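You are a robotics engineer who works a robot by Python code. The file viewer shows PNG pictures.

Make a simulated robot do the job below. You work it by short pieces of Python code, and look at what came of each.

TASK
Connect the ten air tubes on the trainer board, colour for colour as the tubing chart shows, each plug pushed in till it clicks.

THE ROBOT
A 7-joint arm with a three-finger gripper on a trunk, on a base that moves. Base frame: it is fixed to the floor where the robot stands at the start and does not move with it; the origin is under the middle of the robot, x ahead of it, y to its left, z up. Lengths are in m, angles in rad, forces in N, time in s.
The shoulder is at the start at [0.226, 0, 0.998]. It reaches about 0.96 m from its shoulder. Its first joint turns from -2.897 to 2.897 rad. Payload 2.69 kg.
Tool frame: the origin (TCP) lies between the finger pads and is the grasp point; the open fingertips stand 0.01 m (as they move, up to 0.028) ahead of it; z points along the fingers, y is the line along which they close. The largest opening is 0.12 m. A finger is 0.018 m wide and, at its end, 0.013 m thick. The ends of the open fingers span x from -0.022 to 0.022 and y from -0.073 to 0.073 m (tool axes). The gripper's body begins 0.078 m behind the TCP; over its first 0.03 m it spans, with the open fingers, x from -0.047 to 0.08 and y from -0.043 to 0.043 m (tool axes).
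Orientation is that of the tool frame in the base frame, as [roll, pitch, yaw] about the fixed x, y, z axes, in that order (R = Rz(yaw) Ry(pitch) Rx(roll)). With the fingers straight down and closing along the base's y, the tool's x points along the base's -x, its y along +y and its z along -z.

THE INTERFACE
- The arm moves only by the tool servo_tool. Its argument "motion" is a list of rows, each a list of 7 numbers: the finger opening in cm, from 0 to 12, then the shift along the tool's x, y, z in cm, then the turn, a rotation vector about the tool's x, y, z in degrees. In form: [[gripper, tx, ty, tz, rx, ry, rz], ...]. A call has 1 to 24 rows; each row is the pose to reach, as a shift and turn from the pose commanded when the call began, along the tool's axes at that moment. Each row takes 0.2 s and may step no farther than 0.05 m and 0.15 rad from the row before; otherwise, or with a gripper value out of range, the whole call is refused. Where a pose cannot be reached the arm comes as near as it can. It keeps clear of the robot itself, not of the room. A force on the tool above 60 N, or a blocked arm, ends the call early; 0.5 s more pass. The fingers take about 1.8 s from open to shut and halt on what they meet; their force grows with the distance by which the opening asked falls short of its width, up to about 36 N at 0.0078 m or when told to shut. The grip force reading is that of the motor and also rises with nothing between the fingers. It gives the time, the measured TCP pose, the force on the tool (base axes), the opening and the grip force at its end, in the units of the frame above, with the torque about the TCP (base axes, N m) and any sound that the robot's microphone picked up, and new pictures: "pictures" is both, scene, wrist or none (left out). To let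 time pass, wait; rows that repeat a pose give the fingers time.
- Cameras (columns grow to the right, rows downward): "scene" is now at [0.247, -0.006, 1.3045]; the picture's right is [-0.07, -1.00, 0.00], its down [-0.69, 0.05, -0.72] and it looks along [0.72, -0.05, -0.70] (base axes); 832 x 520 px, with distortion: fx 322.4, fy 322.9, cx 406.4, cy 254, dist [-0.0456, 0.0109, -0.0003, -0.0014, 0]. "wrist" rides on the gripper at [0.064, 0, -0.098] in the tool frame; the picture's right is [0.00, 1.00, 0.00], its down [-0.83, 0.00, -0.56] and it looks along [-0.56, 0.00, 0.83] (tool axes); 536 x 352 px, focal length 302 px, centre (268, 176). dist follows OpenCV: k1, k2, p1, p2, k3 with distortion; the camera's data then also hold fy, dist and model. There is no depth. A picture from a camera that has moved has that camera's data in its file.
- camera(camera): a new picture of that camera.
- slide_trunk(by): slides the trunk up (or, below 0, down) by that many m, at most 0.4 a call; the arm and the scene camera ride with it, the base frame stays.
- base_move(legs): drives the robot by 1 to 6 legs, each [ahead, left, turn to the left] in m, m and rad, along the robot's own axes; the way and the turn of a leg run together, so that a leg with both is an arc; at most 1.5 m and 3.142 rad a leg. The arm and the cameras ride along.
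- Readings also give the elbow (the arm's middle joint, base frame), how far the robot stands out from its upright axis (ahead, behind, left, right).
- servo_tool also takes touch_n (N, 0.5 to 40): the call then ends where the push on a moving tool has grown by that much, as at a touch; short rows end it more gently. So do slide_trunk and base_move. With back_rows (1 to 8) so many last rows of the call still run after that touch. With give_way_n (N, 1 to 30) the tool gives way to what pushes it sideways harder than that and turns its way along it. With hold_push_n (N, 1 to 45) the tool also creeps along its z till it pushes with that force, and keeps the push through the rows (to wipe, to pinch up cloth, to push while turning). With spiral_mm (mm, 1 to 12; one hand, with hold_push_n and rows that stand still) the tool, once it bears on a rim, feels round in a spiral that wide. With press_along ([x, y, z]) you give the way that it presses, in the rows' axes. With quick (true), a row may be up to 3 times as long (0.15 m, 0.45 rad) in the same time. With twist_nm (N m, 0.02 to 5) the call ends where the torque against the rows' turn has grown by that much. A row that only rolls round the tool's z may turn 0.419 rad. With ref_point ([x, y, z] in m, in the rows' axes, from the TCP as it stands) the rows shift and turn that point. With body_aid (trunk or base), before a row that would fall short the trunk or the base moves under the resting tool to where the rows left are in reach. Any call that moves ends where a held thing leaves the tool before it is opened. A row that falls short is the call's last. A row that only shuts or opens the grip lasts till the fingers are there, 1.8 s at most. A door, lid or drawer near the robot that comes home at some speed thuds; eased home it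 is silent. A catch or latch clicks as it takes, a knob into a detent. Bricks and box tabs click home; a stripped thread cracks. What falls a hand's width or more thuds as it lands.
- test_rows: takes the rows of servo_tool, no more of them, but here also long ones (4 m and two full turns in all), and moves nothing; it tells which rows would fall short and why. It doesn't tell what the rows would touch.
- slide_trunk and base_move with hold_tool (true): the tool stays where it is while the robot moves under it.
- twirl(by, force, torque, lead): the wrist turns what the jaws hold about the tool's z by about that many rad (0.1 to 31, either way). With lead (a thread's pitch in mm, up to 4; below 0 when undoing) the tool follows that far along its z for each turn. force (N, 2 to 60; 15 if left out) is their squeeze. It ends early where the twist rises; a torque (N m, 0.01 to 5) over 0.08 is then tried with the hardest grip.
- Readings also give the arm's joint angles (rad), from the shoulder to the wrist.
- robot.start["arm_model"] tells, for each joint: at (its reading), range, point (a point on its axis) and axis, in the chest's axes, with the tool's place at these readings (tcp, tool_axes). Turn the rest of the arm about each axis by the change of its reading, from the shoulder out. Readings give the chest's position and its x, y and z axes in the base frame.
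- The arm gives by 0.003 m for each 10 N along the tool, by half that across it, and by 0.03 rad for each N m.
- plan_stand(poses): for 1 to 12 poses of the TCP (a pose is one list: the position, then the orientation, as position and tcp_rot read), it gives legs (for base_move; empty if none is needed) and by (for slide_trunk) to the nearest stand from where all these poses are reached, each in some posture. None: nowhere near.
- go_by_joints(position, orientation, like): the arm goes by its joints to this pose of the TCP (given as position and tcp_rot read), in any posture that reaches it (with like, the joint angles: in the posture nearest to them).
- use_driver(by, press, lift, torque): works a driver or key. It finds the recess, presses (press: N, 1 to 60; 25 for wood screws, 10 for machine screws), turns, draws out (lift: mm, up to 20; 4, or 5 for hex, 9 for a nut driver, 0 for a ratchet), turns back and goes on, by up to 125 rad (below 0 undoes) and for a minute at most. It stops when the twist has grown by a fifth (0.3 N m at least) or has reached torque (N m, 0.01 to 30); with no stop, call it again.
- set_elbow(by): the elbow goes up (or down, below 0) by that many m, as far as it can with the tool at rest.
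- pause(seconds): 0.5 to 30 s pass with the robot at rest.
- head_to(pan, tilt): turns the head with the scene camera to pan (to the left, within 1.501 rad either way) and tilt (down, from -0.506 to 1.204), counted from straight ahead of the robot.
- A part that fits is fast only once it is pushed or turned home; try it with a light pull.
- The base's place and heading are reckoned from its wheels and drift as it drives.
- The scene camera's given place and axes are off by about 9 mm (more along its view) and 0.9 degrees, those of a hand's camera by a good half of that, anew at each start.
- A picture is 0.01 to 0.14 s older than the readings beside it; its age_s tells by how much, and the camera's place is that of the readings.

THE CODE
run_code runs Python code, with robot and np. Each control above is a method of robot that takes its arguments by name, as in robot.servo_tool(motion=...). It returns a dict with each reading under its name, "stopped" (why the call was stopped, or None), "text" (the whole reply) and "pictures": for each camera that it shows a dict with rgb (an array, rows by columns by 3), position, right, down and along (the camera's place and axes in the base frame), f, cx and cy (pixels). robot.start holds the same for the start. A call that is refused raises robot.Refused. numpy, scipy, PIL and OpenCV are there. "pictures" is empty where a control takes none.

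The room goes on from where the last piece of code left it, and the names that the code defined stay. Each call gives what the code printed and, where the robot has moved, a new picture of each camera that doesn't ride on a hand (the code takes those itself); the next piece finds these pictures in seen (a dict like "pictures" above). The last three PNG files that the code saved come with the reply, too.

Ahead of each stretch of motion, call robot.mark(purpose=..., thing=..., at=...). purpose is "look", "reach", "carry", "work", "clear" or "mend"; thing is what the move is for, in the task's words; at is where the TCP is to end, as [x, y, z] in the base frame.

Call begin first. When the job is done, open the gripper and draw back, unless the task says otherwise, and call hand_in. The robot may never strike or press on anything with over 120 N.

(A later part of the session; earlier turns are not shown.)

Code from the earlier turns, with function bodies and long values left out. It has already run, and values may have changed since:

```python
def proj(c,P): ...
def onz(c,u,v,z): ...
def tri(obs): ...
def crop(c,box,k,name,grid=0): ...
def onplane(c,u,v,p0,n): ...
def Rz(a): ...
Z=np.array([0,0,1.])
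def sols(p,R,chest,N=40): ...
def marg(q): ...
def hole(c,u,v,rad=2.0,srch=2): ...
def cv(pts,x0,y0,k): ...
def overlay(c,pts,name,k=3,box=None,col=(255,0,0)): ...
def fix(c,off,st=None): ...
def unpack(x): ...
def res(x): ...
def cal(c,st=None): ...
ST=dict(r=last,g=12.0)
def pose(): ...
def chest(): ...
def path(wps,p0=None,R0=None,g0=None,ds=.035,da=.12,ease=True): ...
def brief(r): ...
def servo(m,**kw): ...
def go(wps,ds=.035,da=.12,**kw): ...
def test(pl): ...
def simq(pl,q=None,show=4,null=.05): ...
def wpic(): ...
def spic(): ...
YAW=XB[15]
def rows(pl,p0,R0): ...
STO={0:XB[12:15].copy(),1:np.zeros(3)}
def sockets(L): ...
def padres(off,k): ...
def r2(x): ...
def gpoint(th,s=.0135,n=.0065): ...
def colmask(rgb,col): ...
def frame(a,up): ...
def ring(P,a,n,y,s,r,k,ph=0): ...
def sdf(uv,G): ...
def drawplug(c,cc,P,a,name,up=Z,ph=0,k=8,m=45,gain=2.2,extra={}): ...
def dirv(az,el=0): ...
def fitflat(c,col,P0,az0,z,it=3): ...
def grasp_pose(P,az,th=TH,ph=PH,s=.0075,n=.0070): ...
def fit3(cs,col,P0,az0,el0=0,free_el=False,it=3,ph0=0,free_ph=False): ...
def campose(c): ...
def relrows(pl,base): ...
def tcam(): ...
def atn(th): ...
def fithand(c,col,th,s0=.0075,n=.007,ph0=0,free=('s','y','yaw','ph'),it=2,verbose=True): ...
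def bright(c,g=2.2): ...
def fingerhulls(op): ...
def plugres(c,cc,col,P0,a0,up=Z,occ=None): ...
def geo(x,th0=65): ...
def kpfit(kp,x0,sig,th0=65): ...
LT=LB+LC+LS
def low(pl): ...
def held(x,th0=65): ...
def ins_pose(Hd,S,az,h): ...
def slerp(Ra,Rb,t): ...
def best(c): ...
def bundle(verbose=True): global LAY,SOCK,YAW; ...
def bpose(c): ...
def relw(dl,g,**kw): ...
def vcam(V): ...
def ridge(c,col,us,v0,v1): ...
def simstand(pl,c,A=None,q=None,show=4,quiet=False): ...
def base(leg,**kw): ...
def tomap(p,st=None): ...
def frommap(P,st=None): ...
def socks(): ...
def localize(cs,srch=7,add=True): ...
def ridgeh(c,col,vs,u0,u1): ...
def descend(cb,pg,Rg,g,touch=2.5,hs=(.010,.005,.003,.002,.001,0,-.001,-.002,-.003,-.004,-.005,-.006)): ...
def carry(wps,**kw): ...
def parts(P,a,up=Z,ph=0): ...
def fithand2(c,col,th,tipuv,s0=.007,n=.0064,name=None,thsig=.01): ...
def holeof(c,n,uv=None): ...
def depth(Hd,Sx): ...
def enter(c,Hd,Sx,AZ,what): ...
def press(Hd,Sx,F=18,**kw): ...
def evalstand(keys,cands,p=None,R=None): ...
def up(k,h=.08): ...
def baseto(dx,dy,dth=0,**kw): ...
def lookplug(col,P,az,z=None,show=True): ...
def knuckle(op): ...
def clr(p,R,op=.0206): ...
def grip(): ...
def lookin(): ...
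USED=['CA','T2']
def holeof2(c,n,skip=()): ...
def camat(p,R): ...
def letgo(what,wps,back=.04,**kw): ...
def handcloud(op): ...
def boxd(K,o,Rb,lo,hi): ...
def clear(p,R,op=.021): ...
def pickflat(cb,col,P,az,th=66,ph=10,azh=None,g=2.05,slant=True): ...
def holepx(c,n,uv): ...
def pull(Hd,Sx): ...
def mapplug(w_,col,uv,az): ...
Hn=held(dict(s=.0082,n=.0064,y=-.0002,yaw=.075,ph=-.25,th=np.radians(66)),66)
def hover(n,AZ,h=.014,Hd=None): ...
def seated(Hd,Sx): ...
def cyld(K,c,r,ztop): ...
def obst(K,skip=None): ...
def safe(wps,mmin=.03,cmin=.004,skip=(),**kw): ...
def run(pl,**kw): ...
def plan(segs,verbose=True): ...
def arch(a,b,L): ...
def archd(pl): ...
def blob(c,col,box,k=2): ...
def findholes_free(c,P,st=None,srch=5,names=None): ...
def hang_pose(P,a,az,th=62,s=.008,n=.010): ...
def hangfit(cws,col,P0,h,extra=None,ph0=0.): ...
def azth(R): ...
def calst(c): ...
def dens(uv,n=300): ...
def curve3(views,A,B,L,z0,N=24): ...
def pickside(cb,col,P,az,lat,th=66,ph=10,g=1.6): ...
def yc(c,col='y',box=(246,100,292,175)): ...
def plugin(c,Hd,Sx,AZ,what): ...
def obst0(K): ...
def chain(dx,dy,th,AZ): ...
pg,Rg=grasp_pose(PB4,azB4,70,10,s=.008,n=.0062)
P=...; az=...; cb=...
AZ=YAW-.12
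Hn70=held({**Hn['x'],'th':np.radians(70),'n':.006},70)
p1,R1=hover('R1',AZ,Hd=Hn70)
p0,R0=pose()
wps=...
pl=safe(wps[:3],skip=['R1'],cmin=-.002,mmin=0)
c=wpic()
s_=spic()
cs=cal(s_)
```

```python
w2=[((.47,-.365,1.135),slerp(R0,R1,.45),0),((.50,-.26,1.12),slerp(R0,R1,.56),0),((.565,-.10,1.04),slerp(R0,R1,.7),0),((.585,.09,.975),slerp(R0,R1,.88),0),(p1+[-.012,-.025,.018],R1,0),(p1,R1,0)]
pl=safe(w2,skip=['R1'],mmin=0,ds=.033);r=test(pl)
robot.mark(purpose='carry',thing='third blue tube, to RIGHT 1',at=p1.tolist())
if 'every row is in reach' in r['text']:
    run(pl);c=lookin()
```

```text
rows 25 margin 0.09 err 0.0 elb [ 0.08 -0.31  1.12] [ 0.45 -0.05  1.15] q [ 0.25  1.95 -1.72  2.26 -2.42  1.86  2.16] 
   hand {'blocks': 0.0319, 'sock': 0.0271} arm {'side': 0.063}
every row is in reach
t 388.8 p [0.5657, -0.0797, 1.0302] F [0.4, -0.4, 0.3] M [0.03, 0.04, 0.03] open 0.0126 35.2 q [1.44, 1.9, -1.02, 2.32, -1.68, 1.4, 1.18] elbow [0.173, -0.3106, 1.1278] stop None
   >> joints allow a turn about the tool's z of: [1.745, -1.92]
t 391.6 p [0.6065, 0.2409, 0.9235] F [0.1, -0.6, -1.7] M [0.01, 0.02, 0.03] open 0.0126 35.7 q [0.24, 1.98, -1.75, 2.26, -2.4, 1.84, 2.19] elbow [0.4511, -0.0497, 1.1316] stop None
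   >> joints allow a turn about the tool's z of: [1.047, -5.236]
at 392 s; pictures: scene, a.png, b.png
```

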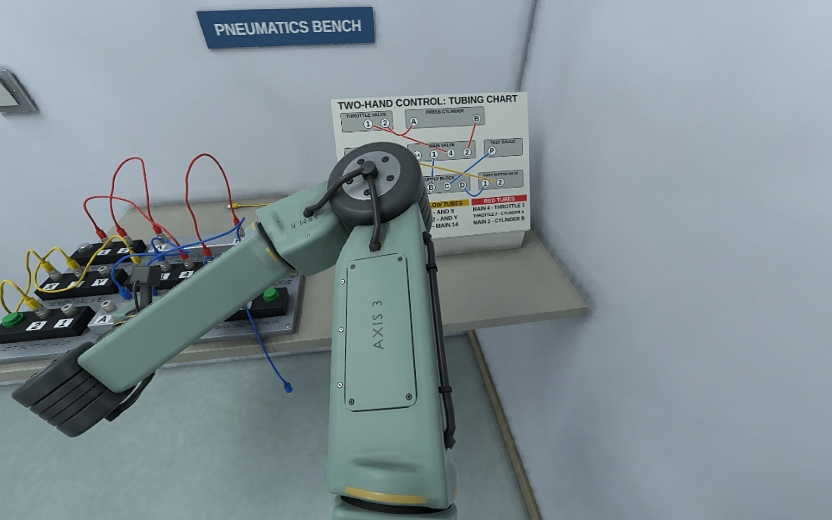

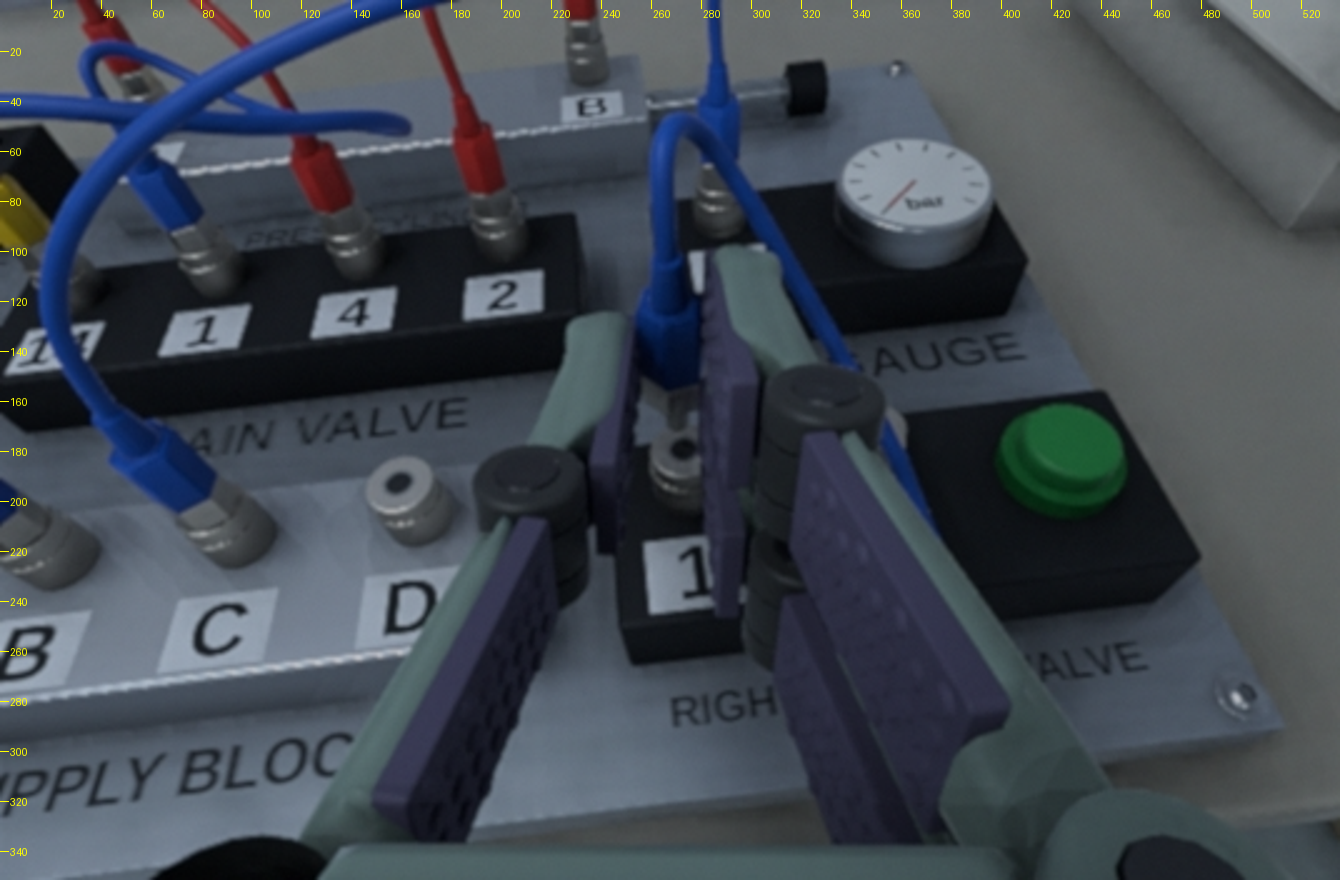

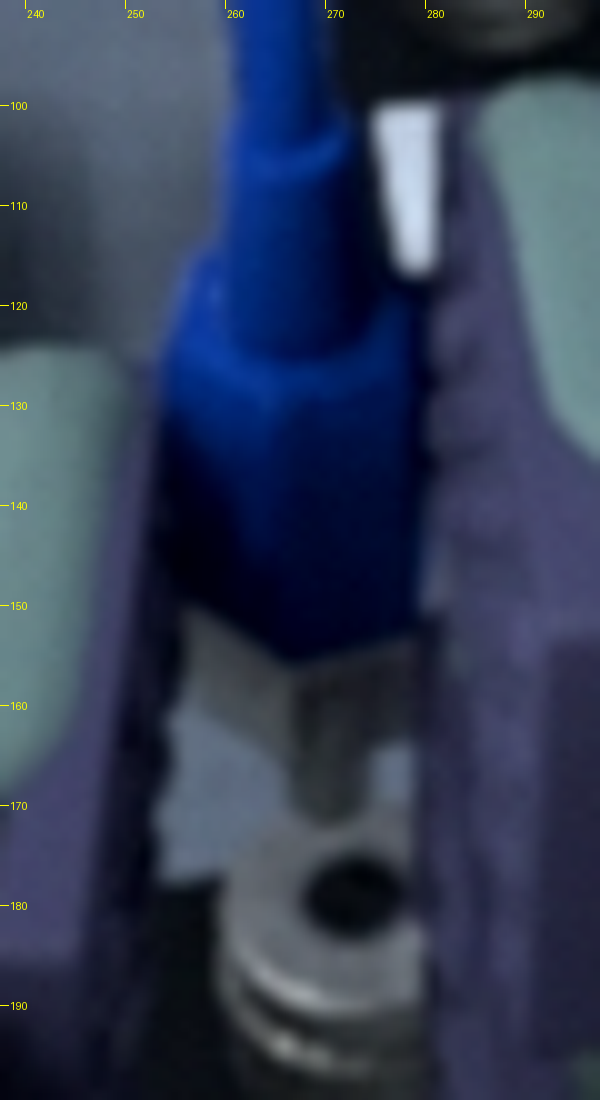

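```python
Hd=fithand2(c,'b',70,(270.2,172.3),n=.0056);Sx=holepx(c,'R1',(272.9,179.4))
ok=plugin(c,Hd,Sx,AZ,'blue plug into RIGHT 1')
print(ok and seated(Hd,Sx))
s_=spic();cs=cal(s_);crop(bright(s_,1.5),(250,340,330,420),10,'a.png',10)
```

```text
{'s': 8.15, 'y': -0.06, 'yaw': 2.85, 'ph': -16.07, 'n': 5.6, 'th': 70.67} tipres [ 0.  -0.1]
map px [271.6 181.1] d [ 0.001 -0.001  0.   ]
t 394.5 p [0.6067, 0.2417, 0.9045] F [-0.1, -0.4, -0.3] M [-0.02, 0.0, -0.03] open 0.0126 35.6 q [0.22, 1.96, -1.8, 2.25, -2.43, 1.86, 2.2] elbow [0.4537, -0.0433, 1.1184] stop stopped in row 12: the force on the tool changed by as much as was asked; the commanded pose now lies on the row's line, as far along as the tool got
   >> joints allow a turn about the tool's z of: [1.047, -5.236]
   >> stopped in row 12: the force on the tool changed by as much as was asked; the commanded pose now lies on the row's line, as far along as the tool got
tip [-0.0009  0.0005 -0.0068]
t 395.7 p [0.6063, 0.2419, 0.8989] F [-0.3, -1.9, 14.9] M [-0.12, -0.43, -0.01] open 0.0126 35.7 q [0.2, 1.94, -1.83, 2.25, -2.46, 1.88, 2.22] elbow [0.4598, -0.0374, 1.1169] stop None
   >> mean force: [0.57, -0.96, 9.37]
   >> joints allow a turn about the tool's z of: [1.047, -5.411]
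   >> heard: snap
tip [-0.0007  0.0006 -0.0119]
t 396.6 p [0.6074, 0.2415, 0.9] F [-0.1, -0.2, -4.9] M [0.05, 0.1, 0.02] open 0.0126 35.4 q [0.21, 1.95, -1.8, 2.25, -2.44, 1.86, 2.2] elbow [0.4589, -0.0432, 1.1165] stop None
   >> mean force: [0.91, -0.75, -4.26]
   >> joints allow a turn about the tool's z of: [1.047, -5.236]
tip [-0.0004  0.0002 -0.0115]
seat -0.0115 pull -4.26
True
at 397 s; pictures: scene, c.png, a.png
```

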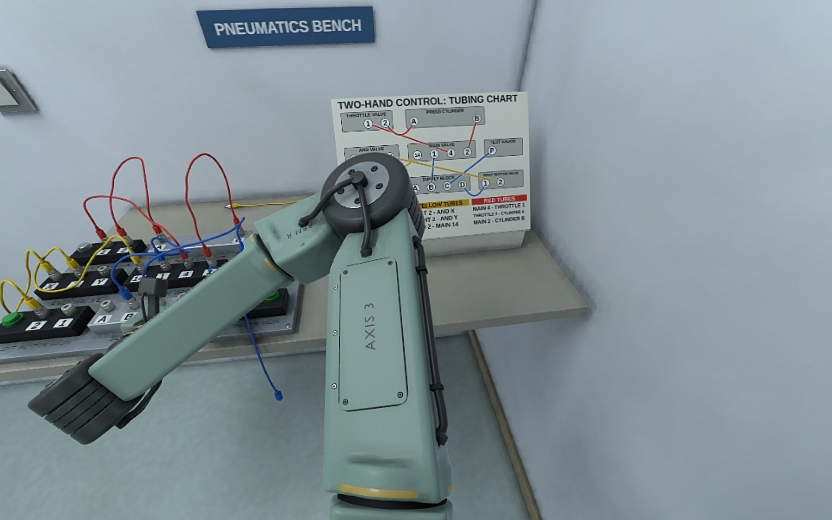

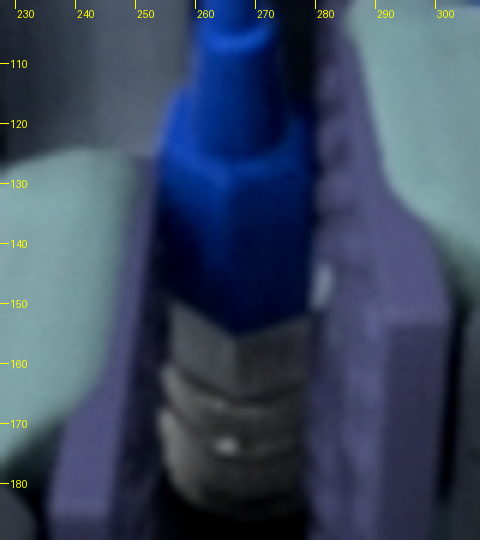

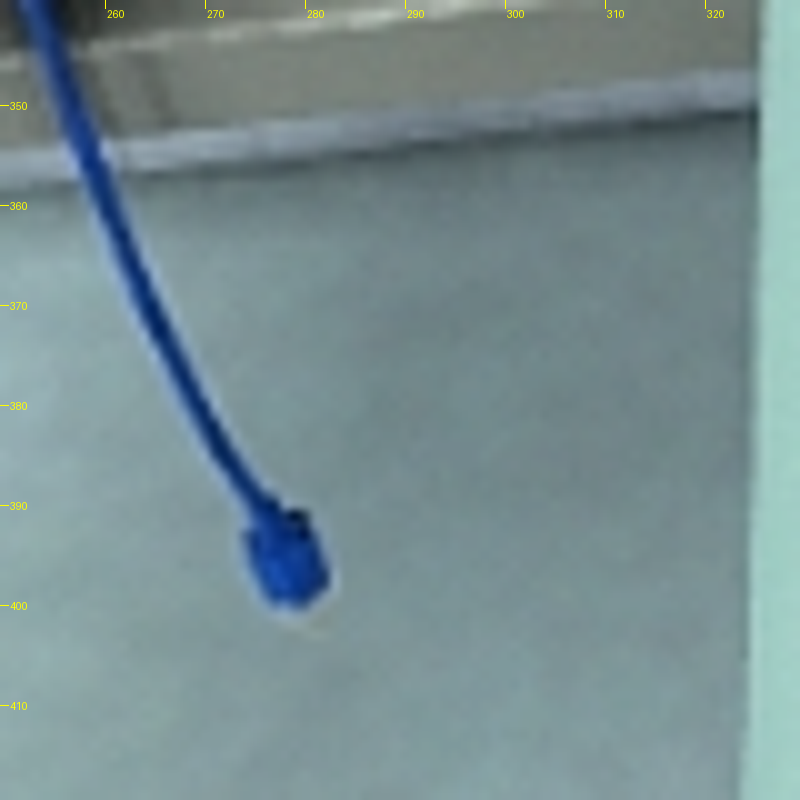

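```python
USED.append('R1')
E0=frommap([.489,-.448,.819]);dY=dirv(YAW-STO[ST['stand']][2])
Pg=onplane(cs,277.3,393.2,E0-dY*.014,dY);print(Pg)
p,R=pose();hh=R[:,2]*[1,1,0];hh/=np.linalg.norm(hh);ST['skip']=('R1','D')
for dx,AZh,th in [(0,-.4,62),(0,-.6,62),(0,-.8,62),(0,-.4,54),(-.08,-.2,62),(-.12,-.1,62),(-.12,0,62)]:
    print('==',dx,AZh,th)
    pg,Rg=hang_pose(Pg,-Z,AZh,th=th,n=.012);h=dirv(AZh);pD,RD=hover('D',YAW-.05)
    sg=[('arm',[(p-hh*.04+Z*.022,R)])]+([('base',dx,0)] if dx else [])
    plan(sg+[('arm',[((.485,.245,.88),slerp(R,Rg,.5)),(pg-h*.045+Z*.03,Rg),(pg,Rg)]),('arm',[(pg-h*.035+Z*.08,Rg),((.50,.24,.88),slerp(Rg,RD,.5)),((.57,.29,.97),RD),(pD,RD),(pD-Z*.024,RD)])])
```

```text
[0.5335 0.1826 0.6617]
== 0 -0.4 62
  arm m 0.05 j 6 E 0.0 q [ 0.17  1.99 -1.74  2.31 -2.33  1.95  2.25] elb [ 0.46 -0.03  1.13] zmin 1.12 hand {'blocks': 0.011} arm {}
  arm m 0.0 j 6 E 0.0002 q [-0.12  1.71 -2.36  2.21 -2.35  1.9   2.83] elb [0.48 0.06 1.02] zmin 1.02 hand {} arm {}
  arm m 0.0 j 6 E 0.0002 q [ 0.1   1.95 -1.78  2.12 -2.37  1.76  2.16] elb [ 0.46 -0.01  1.12] zmin 1.02 hand {'blocks': 0.009, 'sock': 0.017, 'plugs': 0.016} arm {}
== 0 -0.6 62
  arm m 0.05 j 6 E 0.0 q [ 0.17  1.99 -1.74  2.31 -2.33  1.95  2.25] elb [ 0.46 -0.03  1.13] zmin 1.12 hand {'blocks': 0.011} arm {}
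  arm m 0.0 j 6 E 0.0002 q [-0.19  1.71 -2.33  2.08 -2.13  1.9   2.91] elb [0.48 0.09 1.02] zmin 1.02 hand {} arm {}
  arm m 0.0 j 6 E 0.0 q [ 0.1   1.96 -1.78  2.12 -2.36  1.76  2.16] elb [ 0.46 -0.    1.12] zmin 1.03 hand {'blocks': 0.009, 'sock': 0.017, 'plugs': 0.016} arm {}
== 0 -0.8 62
  arm m 0.05 j 6 E 0.0 q [ 0.17  1.99 -1.74  2.31 -2.33  1.95  2.25] elb [ 0.46 -0.03  1.13] zmin 1.12 hand {'blocks': 0.011} arm {}
  arm m 0.0 j 6 E 0.0002 q [-0.25  1.72 -2.32  1.94 -1.93  1.88  2.96] elb [0.48 0.11 1.02] zmin 1.02 hand {} arm {}
  arm m 0.0 j 2 E 0.0 q [ 0.1   1.96 -1.78  2.12 -2.36  1.75  2.16] elb [ 0.46 -0.    1.12] zmin 1.03 hand {'blocks': 0.009, 'sock': 0.017, 'plugs': 0.016} arm {}
== 0 -0.4 54
  arm m 0.05 j 6 E 0.0 q [ 0.17  1.99 -1.74  2.31 -2.33  1.95  2.25] elb [ 0.46 -0.03  1.13] zmin 1.12 hand {'blocks': 0.011} arm {}
  arm m 0.0 j 6 E 0.0002 q [ 0.01  1.72 -2.25  2.25 -2.34  1.81  2.71] elb [0.49 0.02 1.02] zmin 1.02 hand {} arm {}
  arm m 0.06 j 6 E 0.0 q [ 0.1   1.95 -1.77  2.12 -2.37  1.76  2.15] elb [ 0.46 -0.01  1.12] zmin 1.03 hand {'blocks': 0.009, 'sock': 0.017, 'plugs': 0.016} arm {}
== -0.08 -0.2 62
  arm m 0.05 j 6 E 0.0 q [ 0.17  1.99 -1.74  2.31 -2.33  1.95  2.25] elb [ 0.46 -0.03  1.13] zmin 1.12 hand {'blocks': 0.011} arm {}
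  base m 0.05 j 6 E 0 q [ 0.17  1.99 -1.74  2.31 -2.33  1.95  2.25] elb [ 0.38 -0.03  1.13] zmin 1.13 hand {} arm {}
  arm m 0.07 j 6 E 0.0 q [ 0.14  1.67 -2.31  2.17 -2.73  1.72  2.46] elb [ 0.4  -0.03  1.  ] zmin 1.0 hand {} arm {}
  arm m 0.16 j 5 E 0.0 q [ 0.14  1.87 -1.77  1.92 -2.47  1.62  1.99] elb [ 0.39 -0.02  1.09] zmin 1.01 hand {'blocks': 0.009, 'sock': 0.017, 'plugs': 0.016} arm {}
== -0.12 -0.1 62
  arm m 0.05 j 6 E 0.0 q [ 0.17  1.99 -1.74  2.31 -2.33  1.95  2.25] elb [ 0.46 -0.03  1.13] zmin 1.12 hand {'blocks': 0.011} arm {}
  base m 0.05 j 6 E 0 q [ 0.17  1.99 -1.74  2.31 -2.33  1.95  2.25] elb [ 0.34 -0.03  1.13] zmin 1.13 hand {} arm {}
  arm m 0.0 j 5 E 0.0002 q [ 0.26  1.65 -2.29  2.12 -2.86  1.56  2.32] elb [ 0.36 -0.07  1.  ] zmin 1.0 hand {} arm {}
  arm m 0.02 j 5 E 0.0 q [ 0.14  1.83 -1.77  1.81 -2.5   1.54  1.91] elb [ 0.35 -0.02  1.08] zmin 1.01 hand {'blocks': 0.009, 'sock': 0.017, 'plugs': 0.016} arm {}
== -0.12 0 62
  arm m 0.05 j 6 E 0.0 q [ 0.17  1.99 -1.74  2.31 -2.33  1.95  2.25] elb [ 0.46 -0.03  1.13] zmin 1.12 hand {'blocks': 0.011} arm {}
  base m 0.05 j 6 E 0 q [ 0.17  1.99 -1.74  2.31 -2.33  1.95  2.25] elb [ 0.34 -0.03  1.13] zmin 1.13 hand {} arm {}
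  arm m 0.0 j 5 E 0.0016 q [ 0.15  1.82 -2.45  2.15 -2.86  1.43  2.49] elb [ 0.36 -0.04  1.05] zmin 1.04 hand {} arm {}
  arm m 0.0 j 5 E 0.0001 q [ 0.14  1.84 -1.78  1.81 -2.49  1.54  1.92] elb [ 0.35 -0.02  1.08] zmin 1.06 hand {'blocks': 0.009, 'sock': 0.017, 'plugs': 0.016} arm {}
at 397 s; pictures: none, as the robot has not moved
```

```python
pl=letgo('blue plug in RIGHT 1',[(p-hh*.05+Z*.025,R,2.3)],skip=['R1'])
run(pl);s1=spic();cs1=cal(s1)
robot.mark(purpose='reach',thing='third blue tube, other plug (for SUPPLY D)',at=hang_pose(Pg,-Z,-.22,n=.012)[0].tolist())
r=baseto(-.08,0)
s_=spic();c=wpic();localize([s_,c]);cs=cal(s_)
crop(bright(s1,1.5),(250,350,330,420),10,'a.png',10);crop(bright(s_,1.5),(250,320,330,390),10,'b.png',10);crop(c,(0,0,536,352),2.5,'c.png',20)
```

```text
rows 4 margin 0.03 err 0.0 elb [ 0.46 -0.04  1.12] [ 0.46 -0.02  1.14] q [ 0.16  1.99 -1.72  2.33 -2.31  1.98  2.26] 
   hand {'blocks': 0.0131, 'sock': 0.0211} arm {}
t 397.4 p [0.6066, 0.2426, 0.9011] F [0.6, 0.0, -0.4] M [-0.03, -0.01, 0.0] open 0.0234 0.1 q [0.21, 1.95, -1.81, 2.25, -2.44, 1.87, 2.21] elbow [0.4594, -0.0404, 1.1157] stop None
   >> joints allow a turn about the tool's z of: [1.047, -5.236]
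t 398.5 p [0.5584, 0.2493, 0.925] F [-0.2, -1.4, 0.2] M [-0.07, 0.0, 0.0] open 0.0234 0.1 q [0.17, 1.96, -1.71, 2.33, -2.34, 1.99, 2.24] elbow [0.4613, -0.0253, 1.1266] stop None
   >> joints allow a turn about the tool's z of: [0.698, -5.236]
t 399.8 p [0.4778, 0.2497, 0.9233] F [-0.6, -1.0, -0.4] M [-0.03, -0.01, -0.02] open 0.0234 0.1 q [0.17, 1.96, -1.71, 2.33, -2.33, 1.99, 2.24] elbow [0.3774, -0.0275, 1.1277] stop None
[-0.1847, 0.0379, -0.075] [-0.0559, 0.0291, 0.9922]
stand 11 [0.0012 0.0102 0.0086] n [['A', 'D']] rms 0.08 max 0.1
at 400 s; pictures: scene, a.png, b.png, c.png
```

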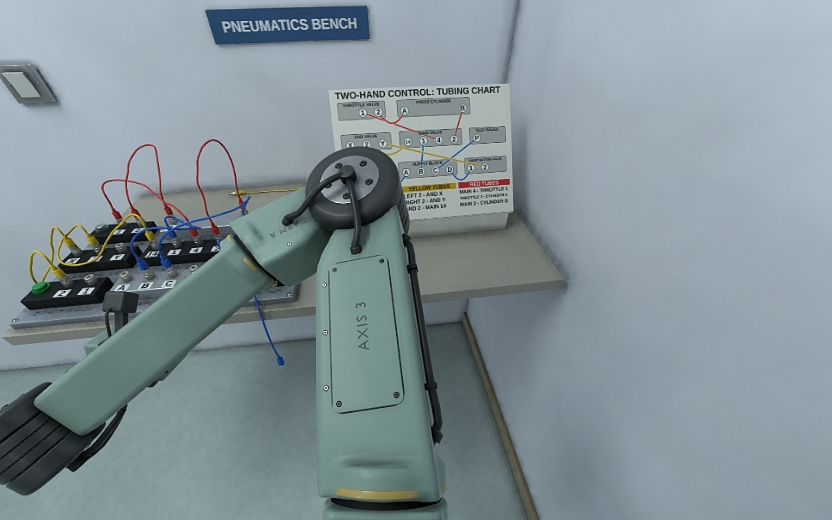

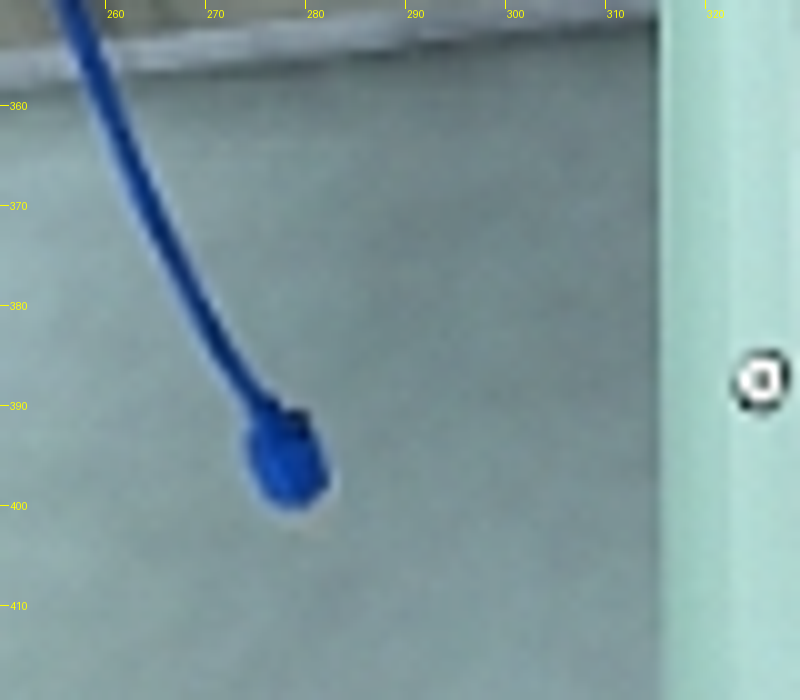

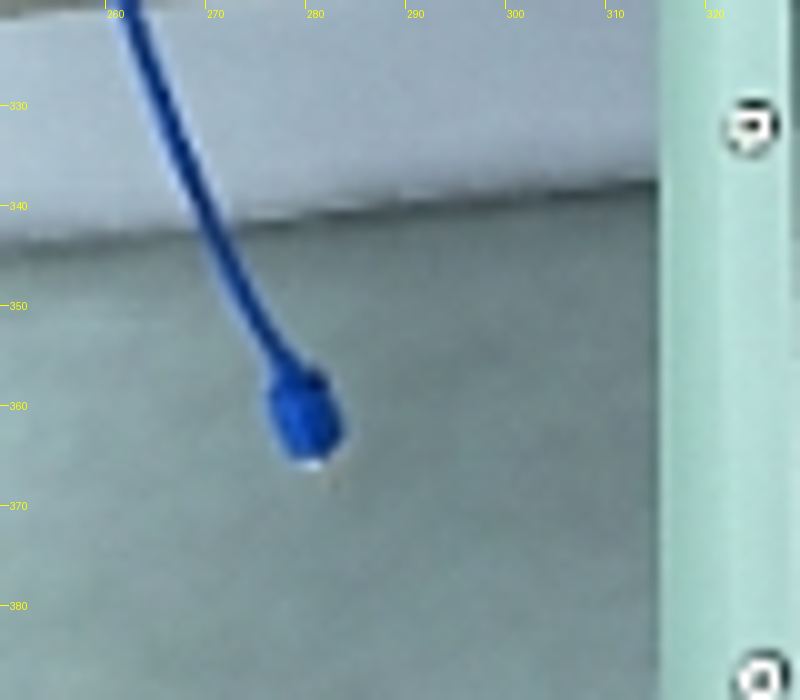

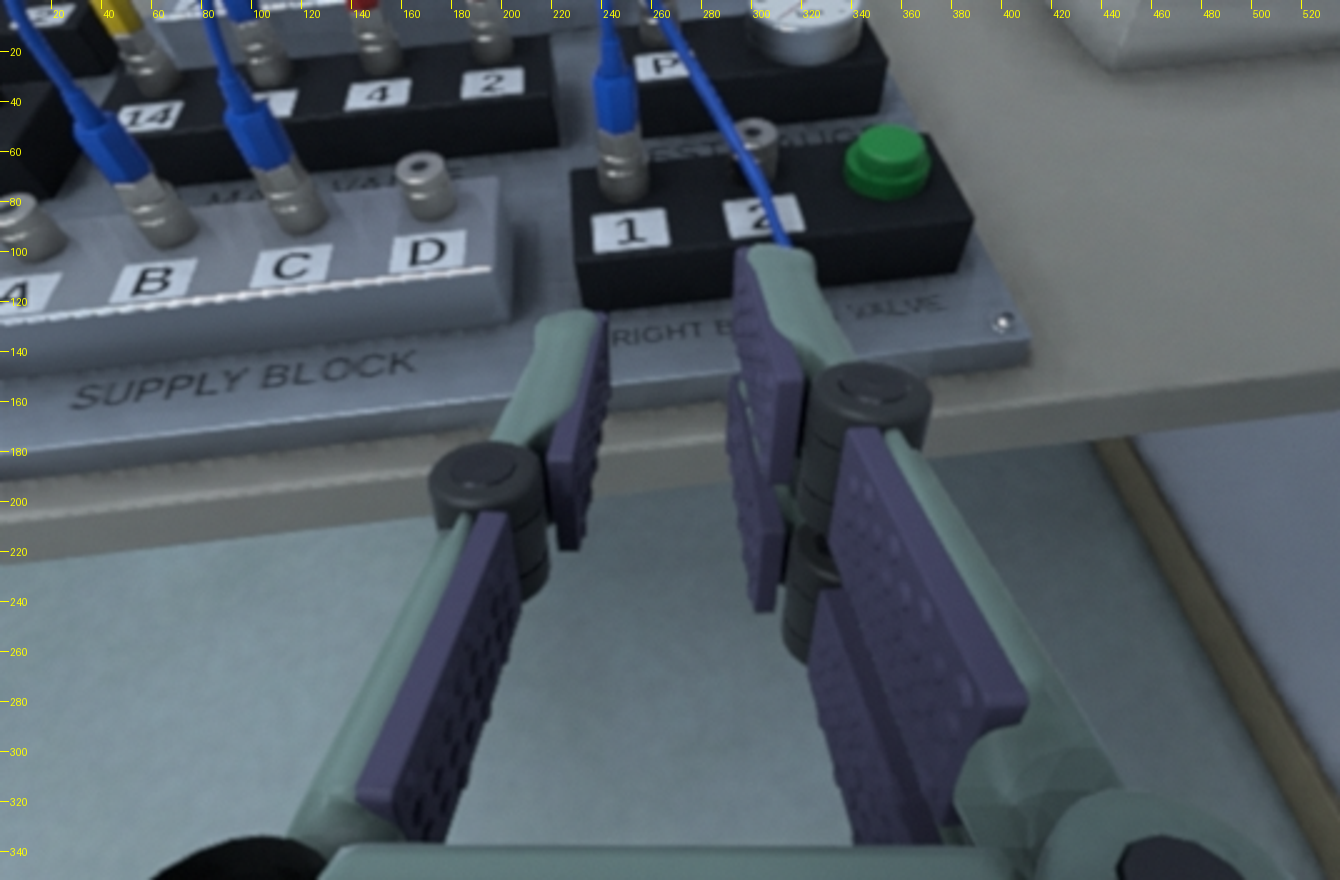

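```python
X,e=tri([(calst(s1),277.3,393.3),(calst(s_),279.5,358.8)]);X=frommap(X);print(X,e,(X-E0)@dY)
Pg=onplane(cs,279.5,358.8,frommap([.489,-.448,.819])-dY*.014,dY);print(Pg);Pg=(Pg+X)/2
AZh=-.22;pg,Rg=hang_pose(Pg,-Z,AZh,n=.012);h=dirv(AZh);p,R=pose()
pl=safe([((.47,.215,.80),slerp(R,Rg,.6),2.4),(pg-h*.04+Z*.035,Rg,2.4)],mmin=0);r=test(pl)
robot.mark(purpose='reach',thing='third blue tube, other plug (for SUPPLY D)',at=pg.tolist())
if 'every row is in reach' in r['text']:
    run(pl);c=wpic();crop(bright(c,1.3),(0,0,536,352),2.5,'a.png',20);crop(bright(c,1.6),(225,50,305,150),10,'b.png',10)
```

```text
[0.5163 0.1748 0.6891] [0.0003, 0.0003] -0.03030237653125066
[0.5319 0.1808 0.667 ]
rows 9 margin 0.03 err 0.0 elb [ 0.38 -0.03  1.03] [ 0.4  -0.03  1.12] q [ 0.14  1.73 -2.21  2.33 -2.61  1.87  2.5 ] 
   hand {} arm {}
every row is in reach
t 402.2 p [0.4619, 0.192, 0.714] F [0.1, -0.5, 0.2] M [0.03, 0.0, 0.0] open 0.0234 0.0 q [0.1, 1.77, -2.25, 2.33, -2.58, 1.84, 2.55] elbow [0.3977, -0.0155, 1.0437] stop None
   >> joints allow a turn about the tool's z of: [0.698, -5.76]
at 402 s; pictures: scene, a.png, b.png
```

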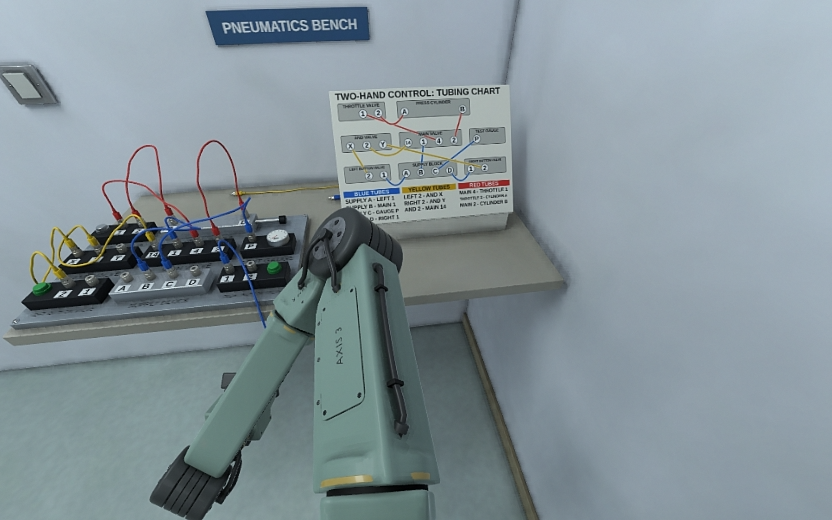

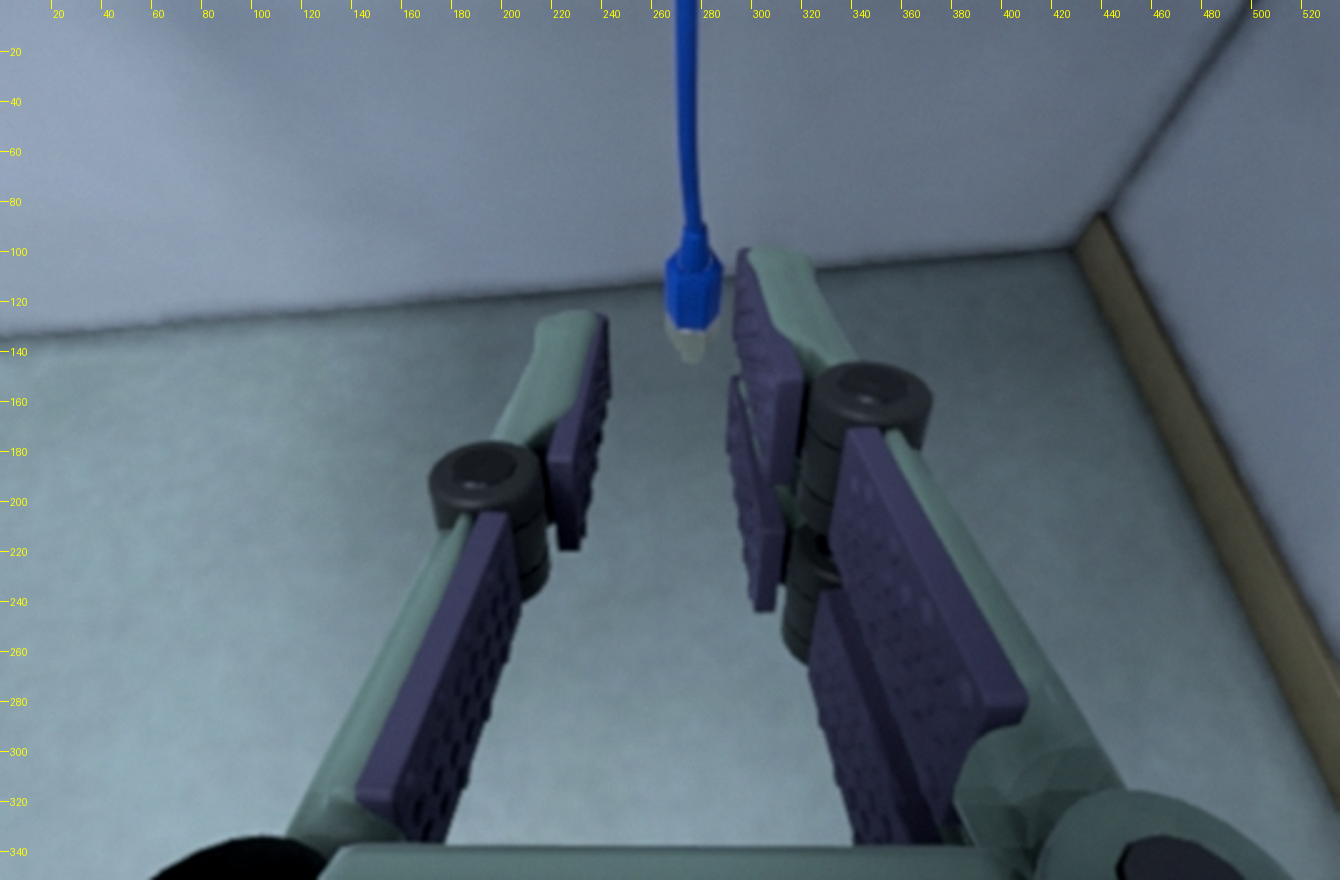

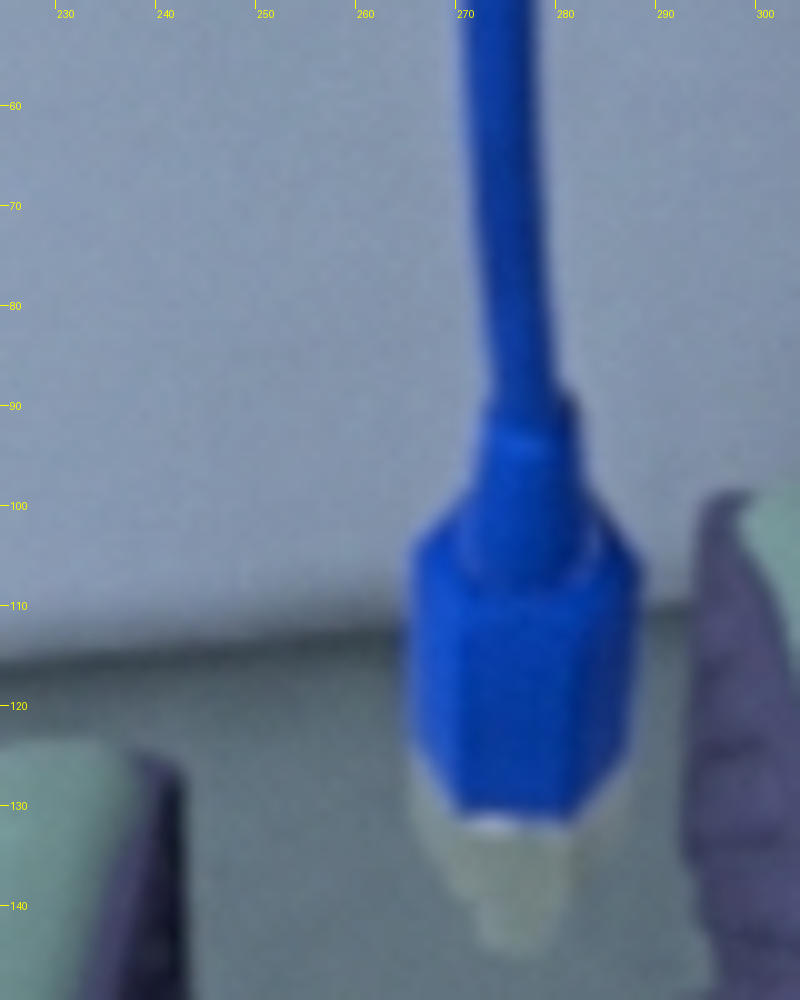

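```python
c=wpic();cw1=best(c);cc1=cal(cw1)
Pr,e1=tri([(cs,279.5,358.8),(cc1,277,104.5)]);Pt,e2=tri([(cs,282,368),(cc1,276,142)])
print(Pr,e1,Pt,e2,np.linalg.norm(Pt-Pr),(Pt-Pr)/np.linalg.norm(Pt-Pr),'depth',(Pr-cc1['position'])@cc1['along'],'by width',.0136*302/23.4)
Pq,aq,ph=hangfit([cw1],'b',Pr,h,ph0=0,extra=[(cs,0,(279.5,358.8),1.),(cc1,LT-.0012,(276,142),1.)])
drawplug(cw1,cc1,Pq,aq,'c.png',up=-h,m=45,k=9,gain=1.4,ph=ph)
```

```text
[0.5163 0.1744 0.6901] [0.0006, 0.0006] [0.5105 0.1758 0.6619] [0.0001, 0.0001] 0.028847527427844653 [-0.1984  0.0471 -0.979 ] depth 0.17227394291656842 by width 0.17552136752136752
hang [ 0.5182  0.1742  0.6888 -0.0149 -0.0083  0.056 ] rms 0.059
at 402 s; pictures: c.png
```

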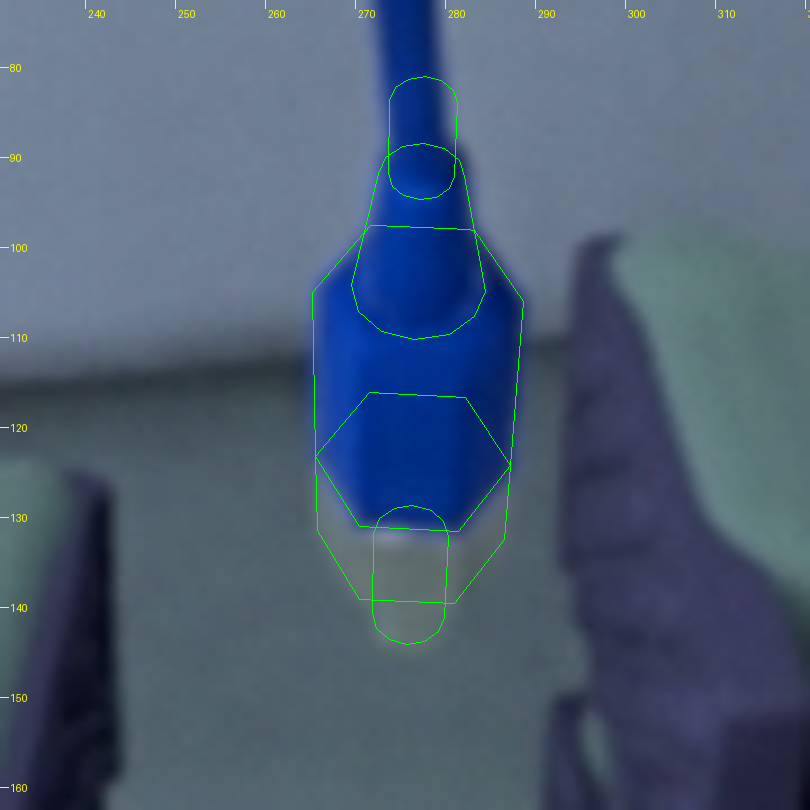

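```python
Pm=np.array([.5178,.1742,.6890]);pg,Rg=hang_pose(Pm,aq,AZh,n=.012)
robot.mark(purpose='reach',thing='third blue tube, other plug (for SUPPLY D)',at=pg.tolist())
run(safe([(pg-h*.02+Z*.004,Rg,2.4),(pg,Rg,2.05)],ds=.016,mmin=0))
c=wpic();cw3=best(c);cc3=cal(cw3)
drawplug(cw3,cc3,Pm,aq,'b.png',up=-h,m=45,k=9,gain=1.5,ph=ph)
```

```text
rows 5 margin 0.18 err 0.0 elb [ 0.4  -0.04  1.03] [ 0.4  -0.02  1.04] q [ 0.17  1.72 -2.27  2.24 -2.66  1.75  2.47] 
   hand {} arm {}
t 403.6 p [0.4955, 0.1795, 0.6934] F [-0.2, -1.3, -0.9] M [0.0, -0.02, 0.0] open 0.0203 0.1 q [0.14, 1.76, -2.29, 2.24, -2.62, 1.73, 2.5] elbow [0.4006, -0.0287, 1.0403] stop None
   >> joints allow a turn about the tool's z of: [0.698, -5.76]
at 404 s; pictures: scene, b.png
```

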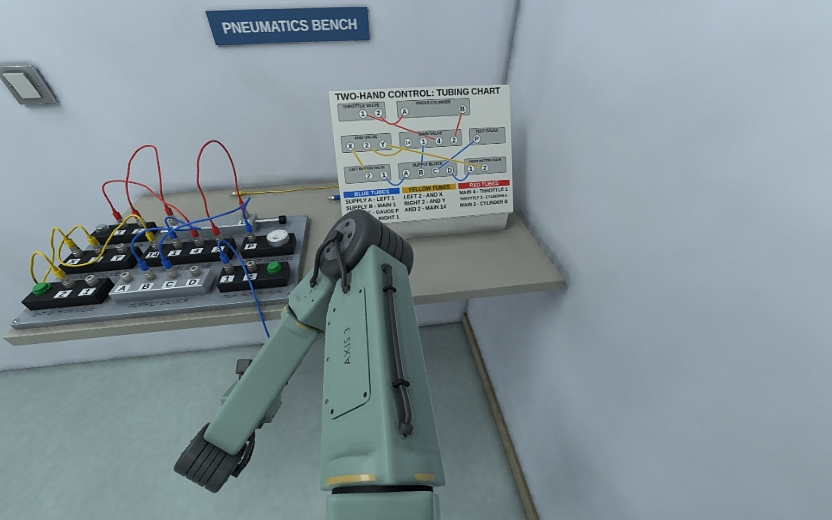

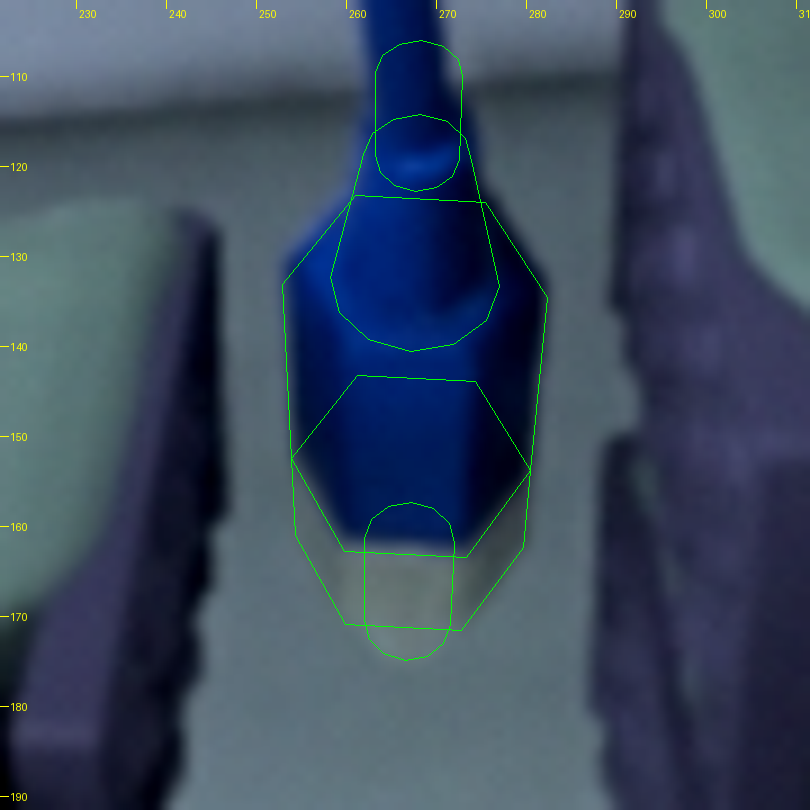

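```python
r=servo([[0,0,0,0,0,0,0]]);c=wpic();crop(bright(c,1.6),(228,90,308,190),7,'c.png',10)
assert .0113<r['opening']<.0146
Hd=fithand2(c,'b',62,(266.8,173.8),n=.012)
AZ=YAW-.03;p1,R1=hover('D',AZ,Hd=Hd);p1=p1-R1[:,1]*.0015;p0,R0=pose()
pl=safe([(p0+[-.015,.03,.08],R0,0),((.49,.29,.91),slerp(R0,R1,.4),0),((.555,.32,.985),slerp(R0,R1,.8),0),(p1+Z*.025-dirv(AZ)*.012,R1,0),(p1,R1,0)],skip=['D'],mmin=0)
robot.mark(purpose='carry',thing='third blue tube, other plug to SUPPLY D',at=p1.tolist())
run(pl);c=lookin()
```

```text
t 404.3 p [0.4955, 0.1794, 0.6934] F [0.5, 0.4, -0.4] M [0.02, 0.02, 0.04] open 0.0139 30.9 q [0.14, 1.76, -2.29, 2.24, -2.62, 1.73, 2.5] elbow [0.4006, -0.0287, 1.0403] stop None
   >> mean force: [-0.18, -0.06, -0.07]
   >> joints allow a turn about the tool's z of: [0.698, -5.76]
{'s': 8.39, 'y': -0.01, 'yaw': -0.23, 'ph': -0.61, 'n': 12.0, 'th': 62.21} tipres [ 0.  -0.1]
rows 15 margin 0.13 err 0.0 elb [ 0.37 -0.03  1.05] [ 0.4  -0.    1.16] q [ 0.15  1.91 -1.71  1.87 -2.35  1.6   1.83] 
   hand {'blocks': 0.0361, 'sock': 0.0365, 'plugs': 0.0187, 'table': 0.0351} arm {}
t 407.7 p [0.6185, 0.3059, 0.9305] F [0.5, 0.0, -0.6] M [-0.01, -0.01, 0.03] open 0.0135 36.2 q [0.16, 1.88, -1.68, 1.87, -2.37, 1.62, 1.8] elbow [0.3857, -0.024, 1.0958] stop None
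   >> joints allow a turn about the tool's z of: [1.571, -4.887]
at 408 s; pictures: scene, c.png, a.png, b.png
```

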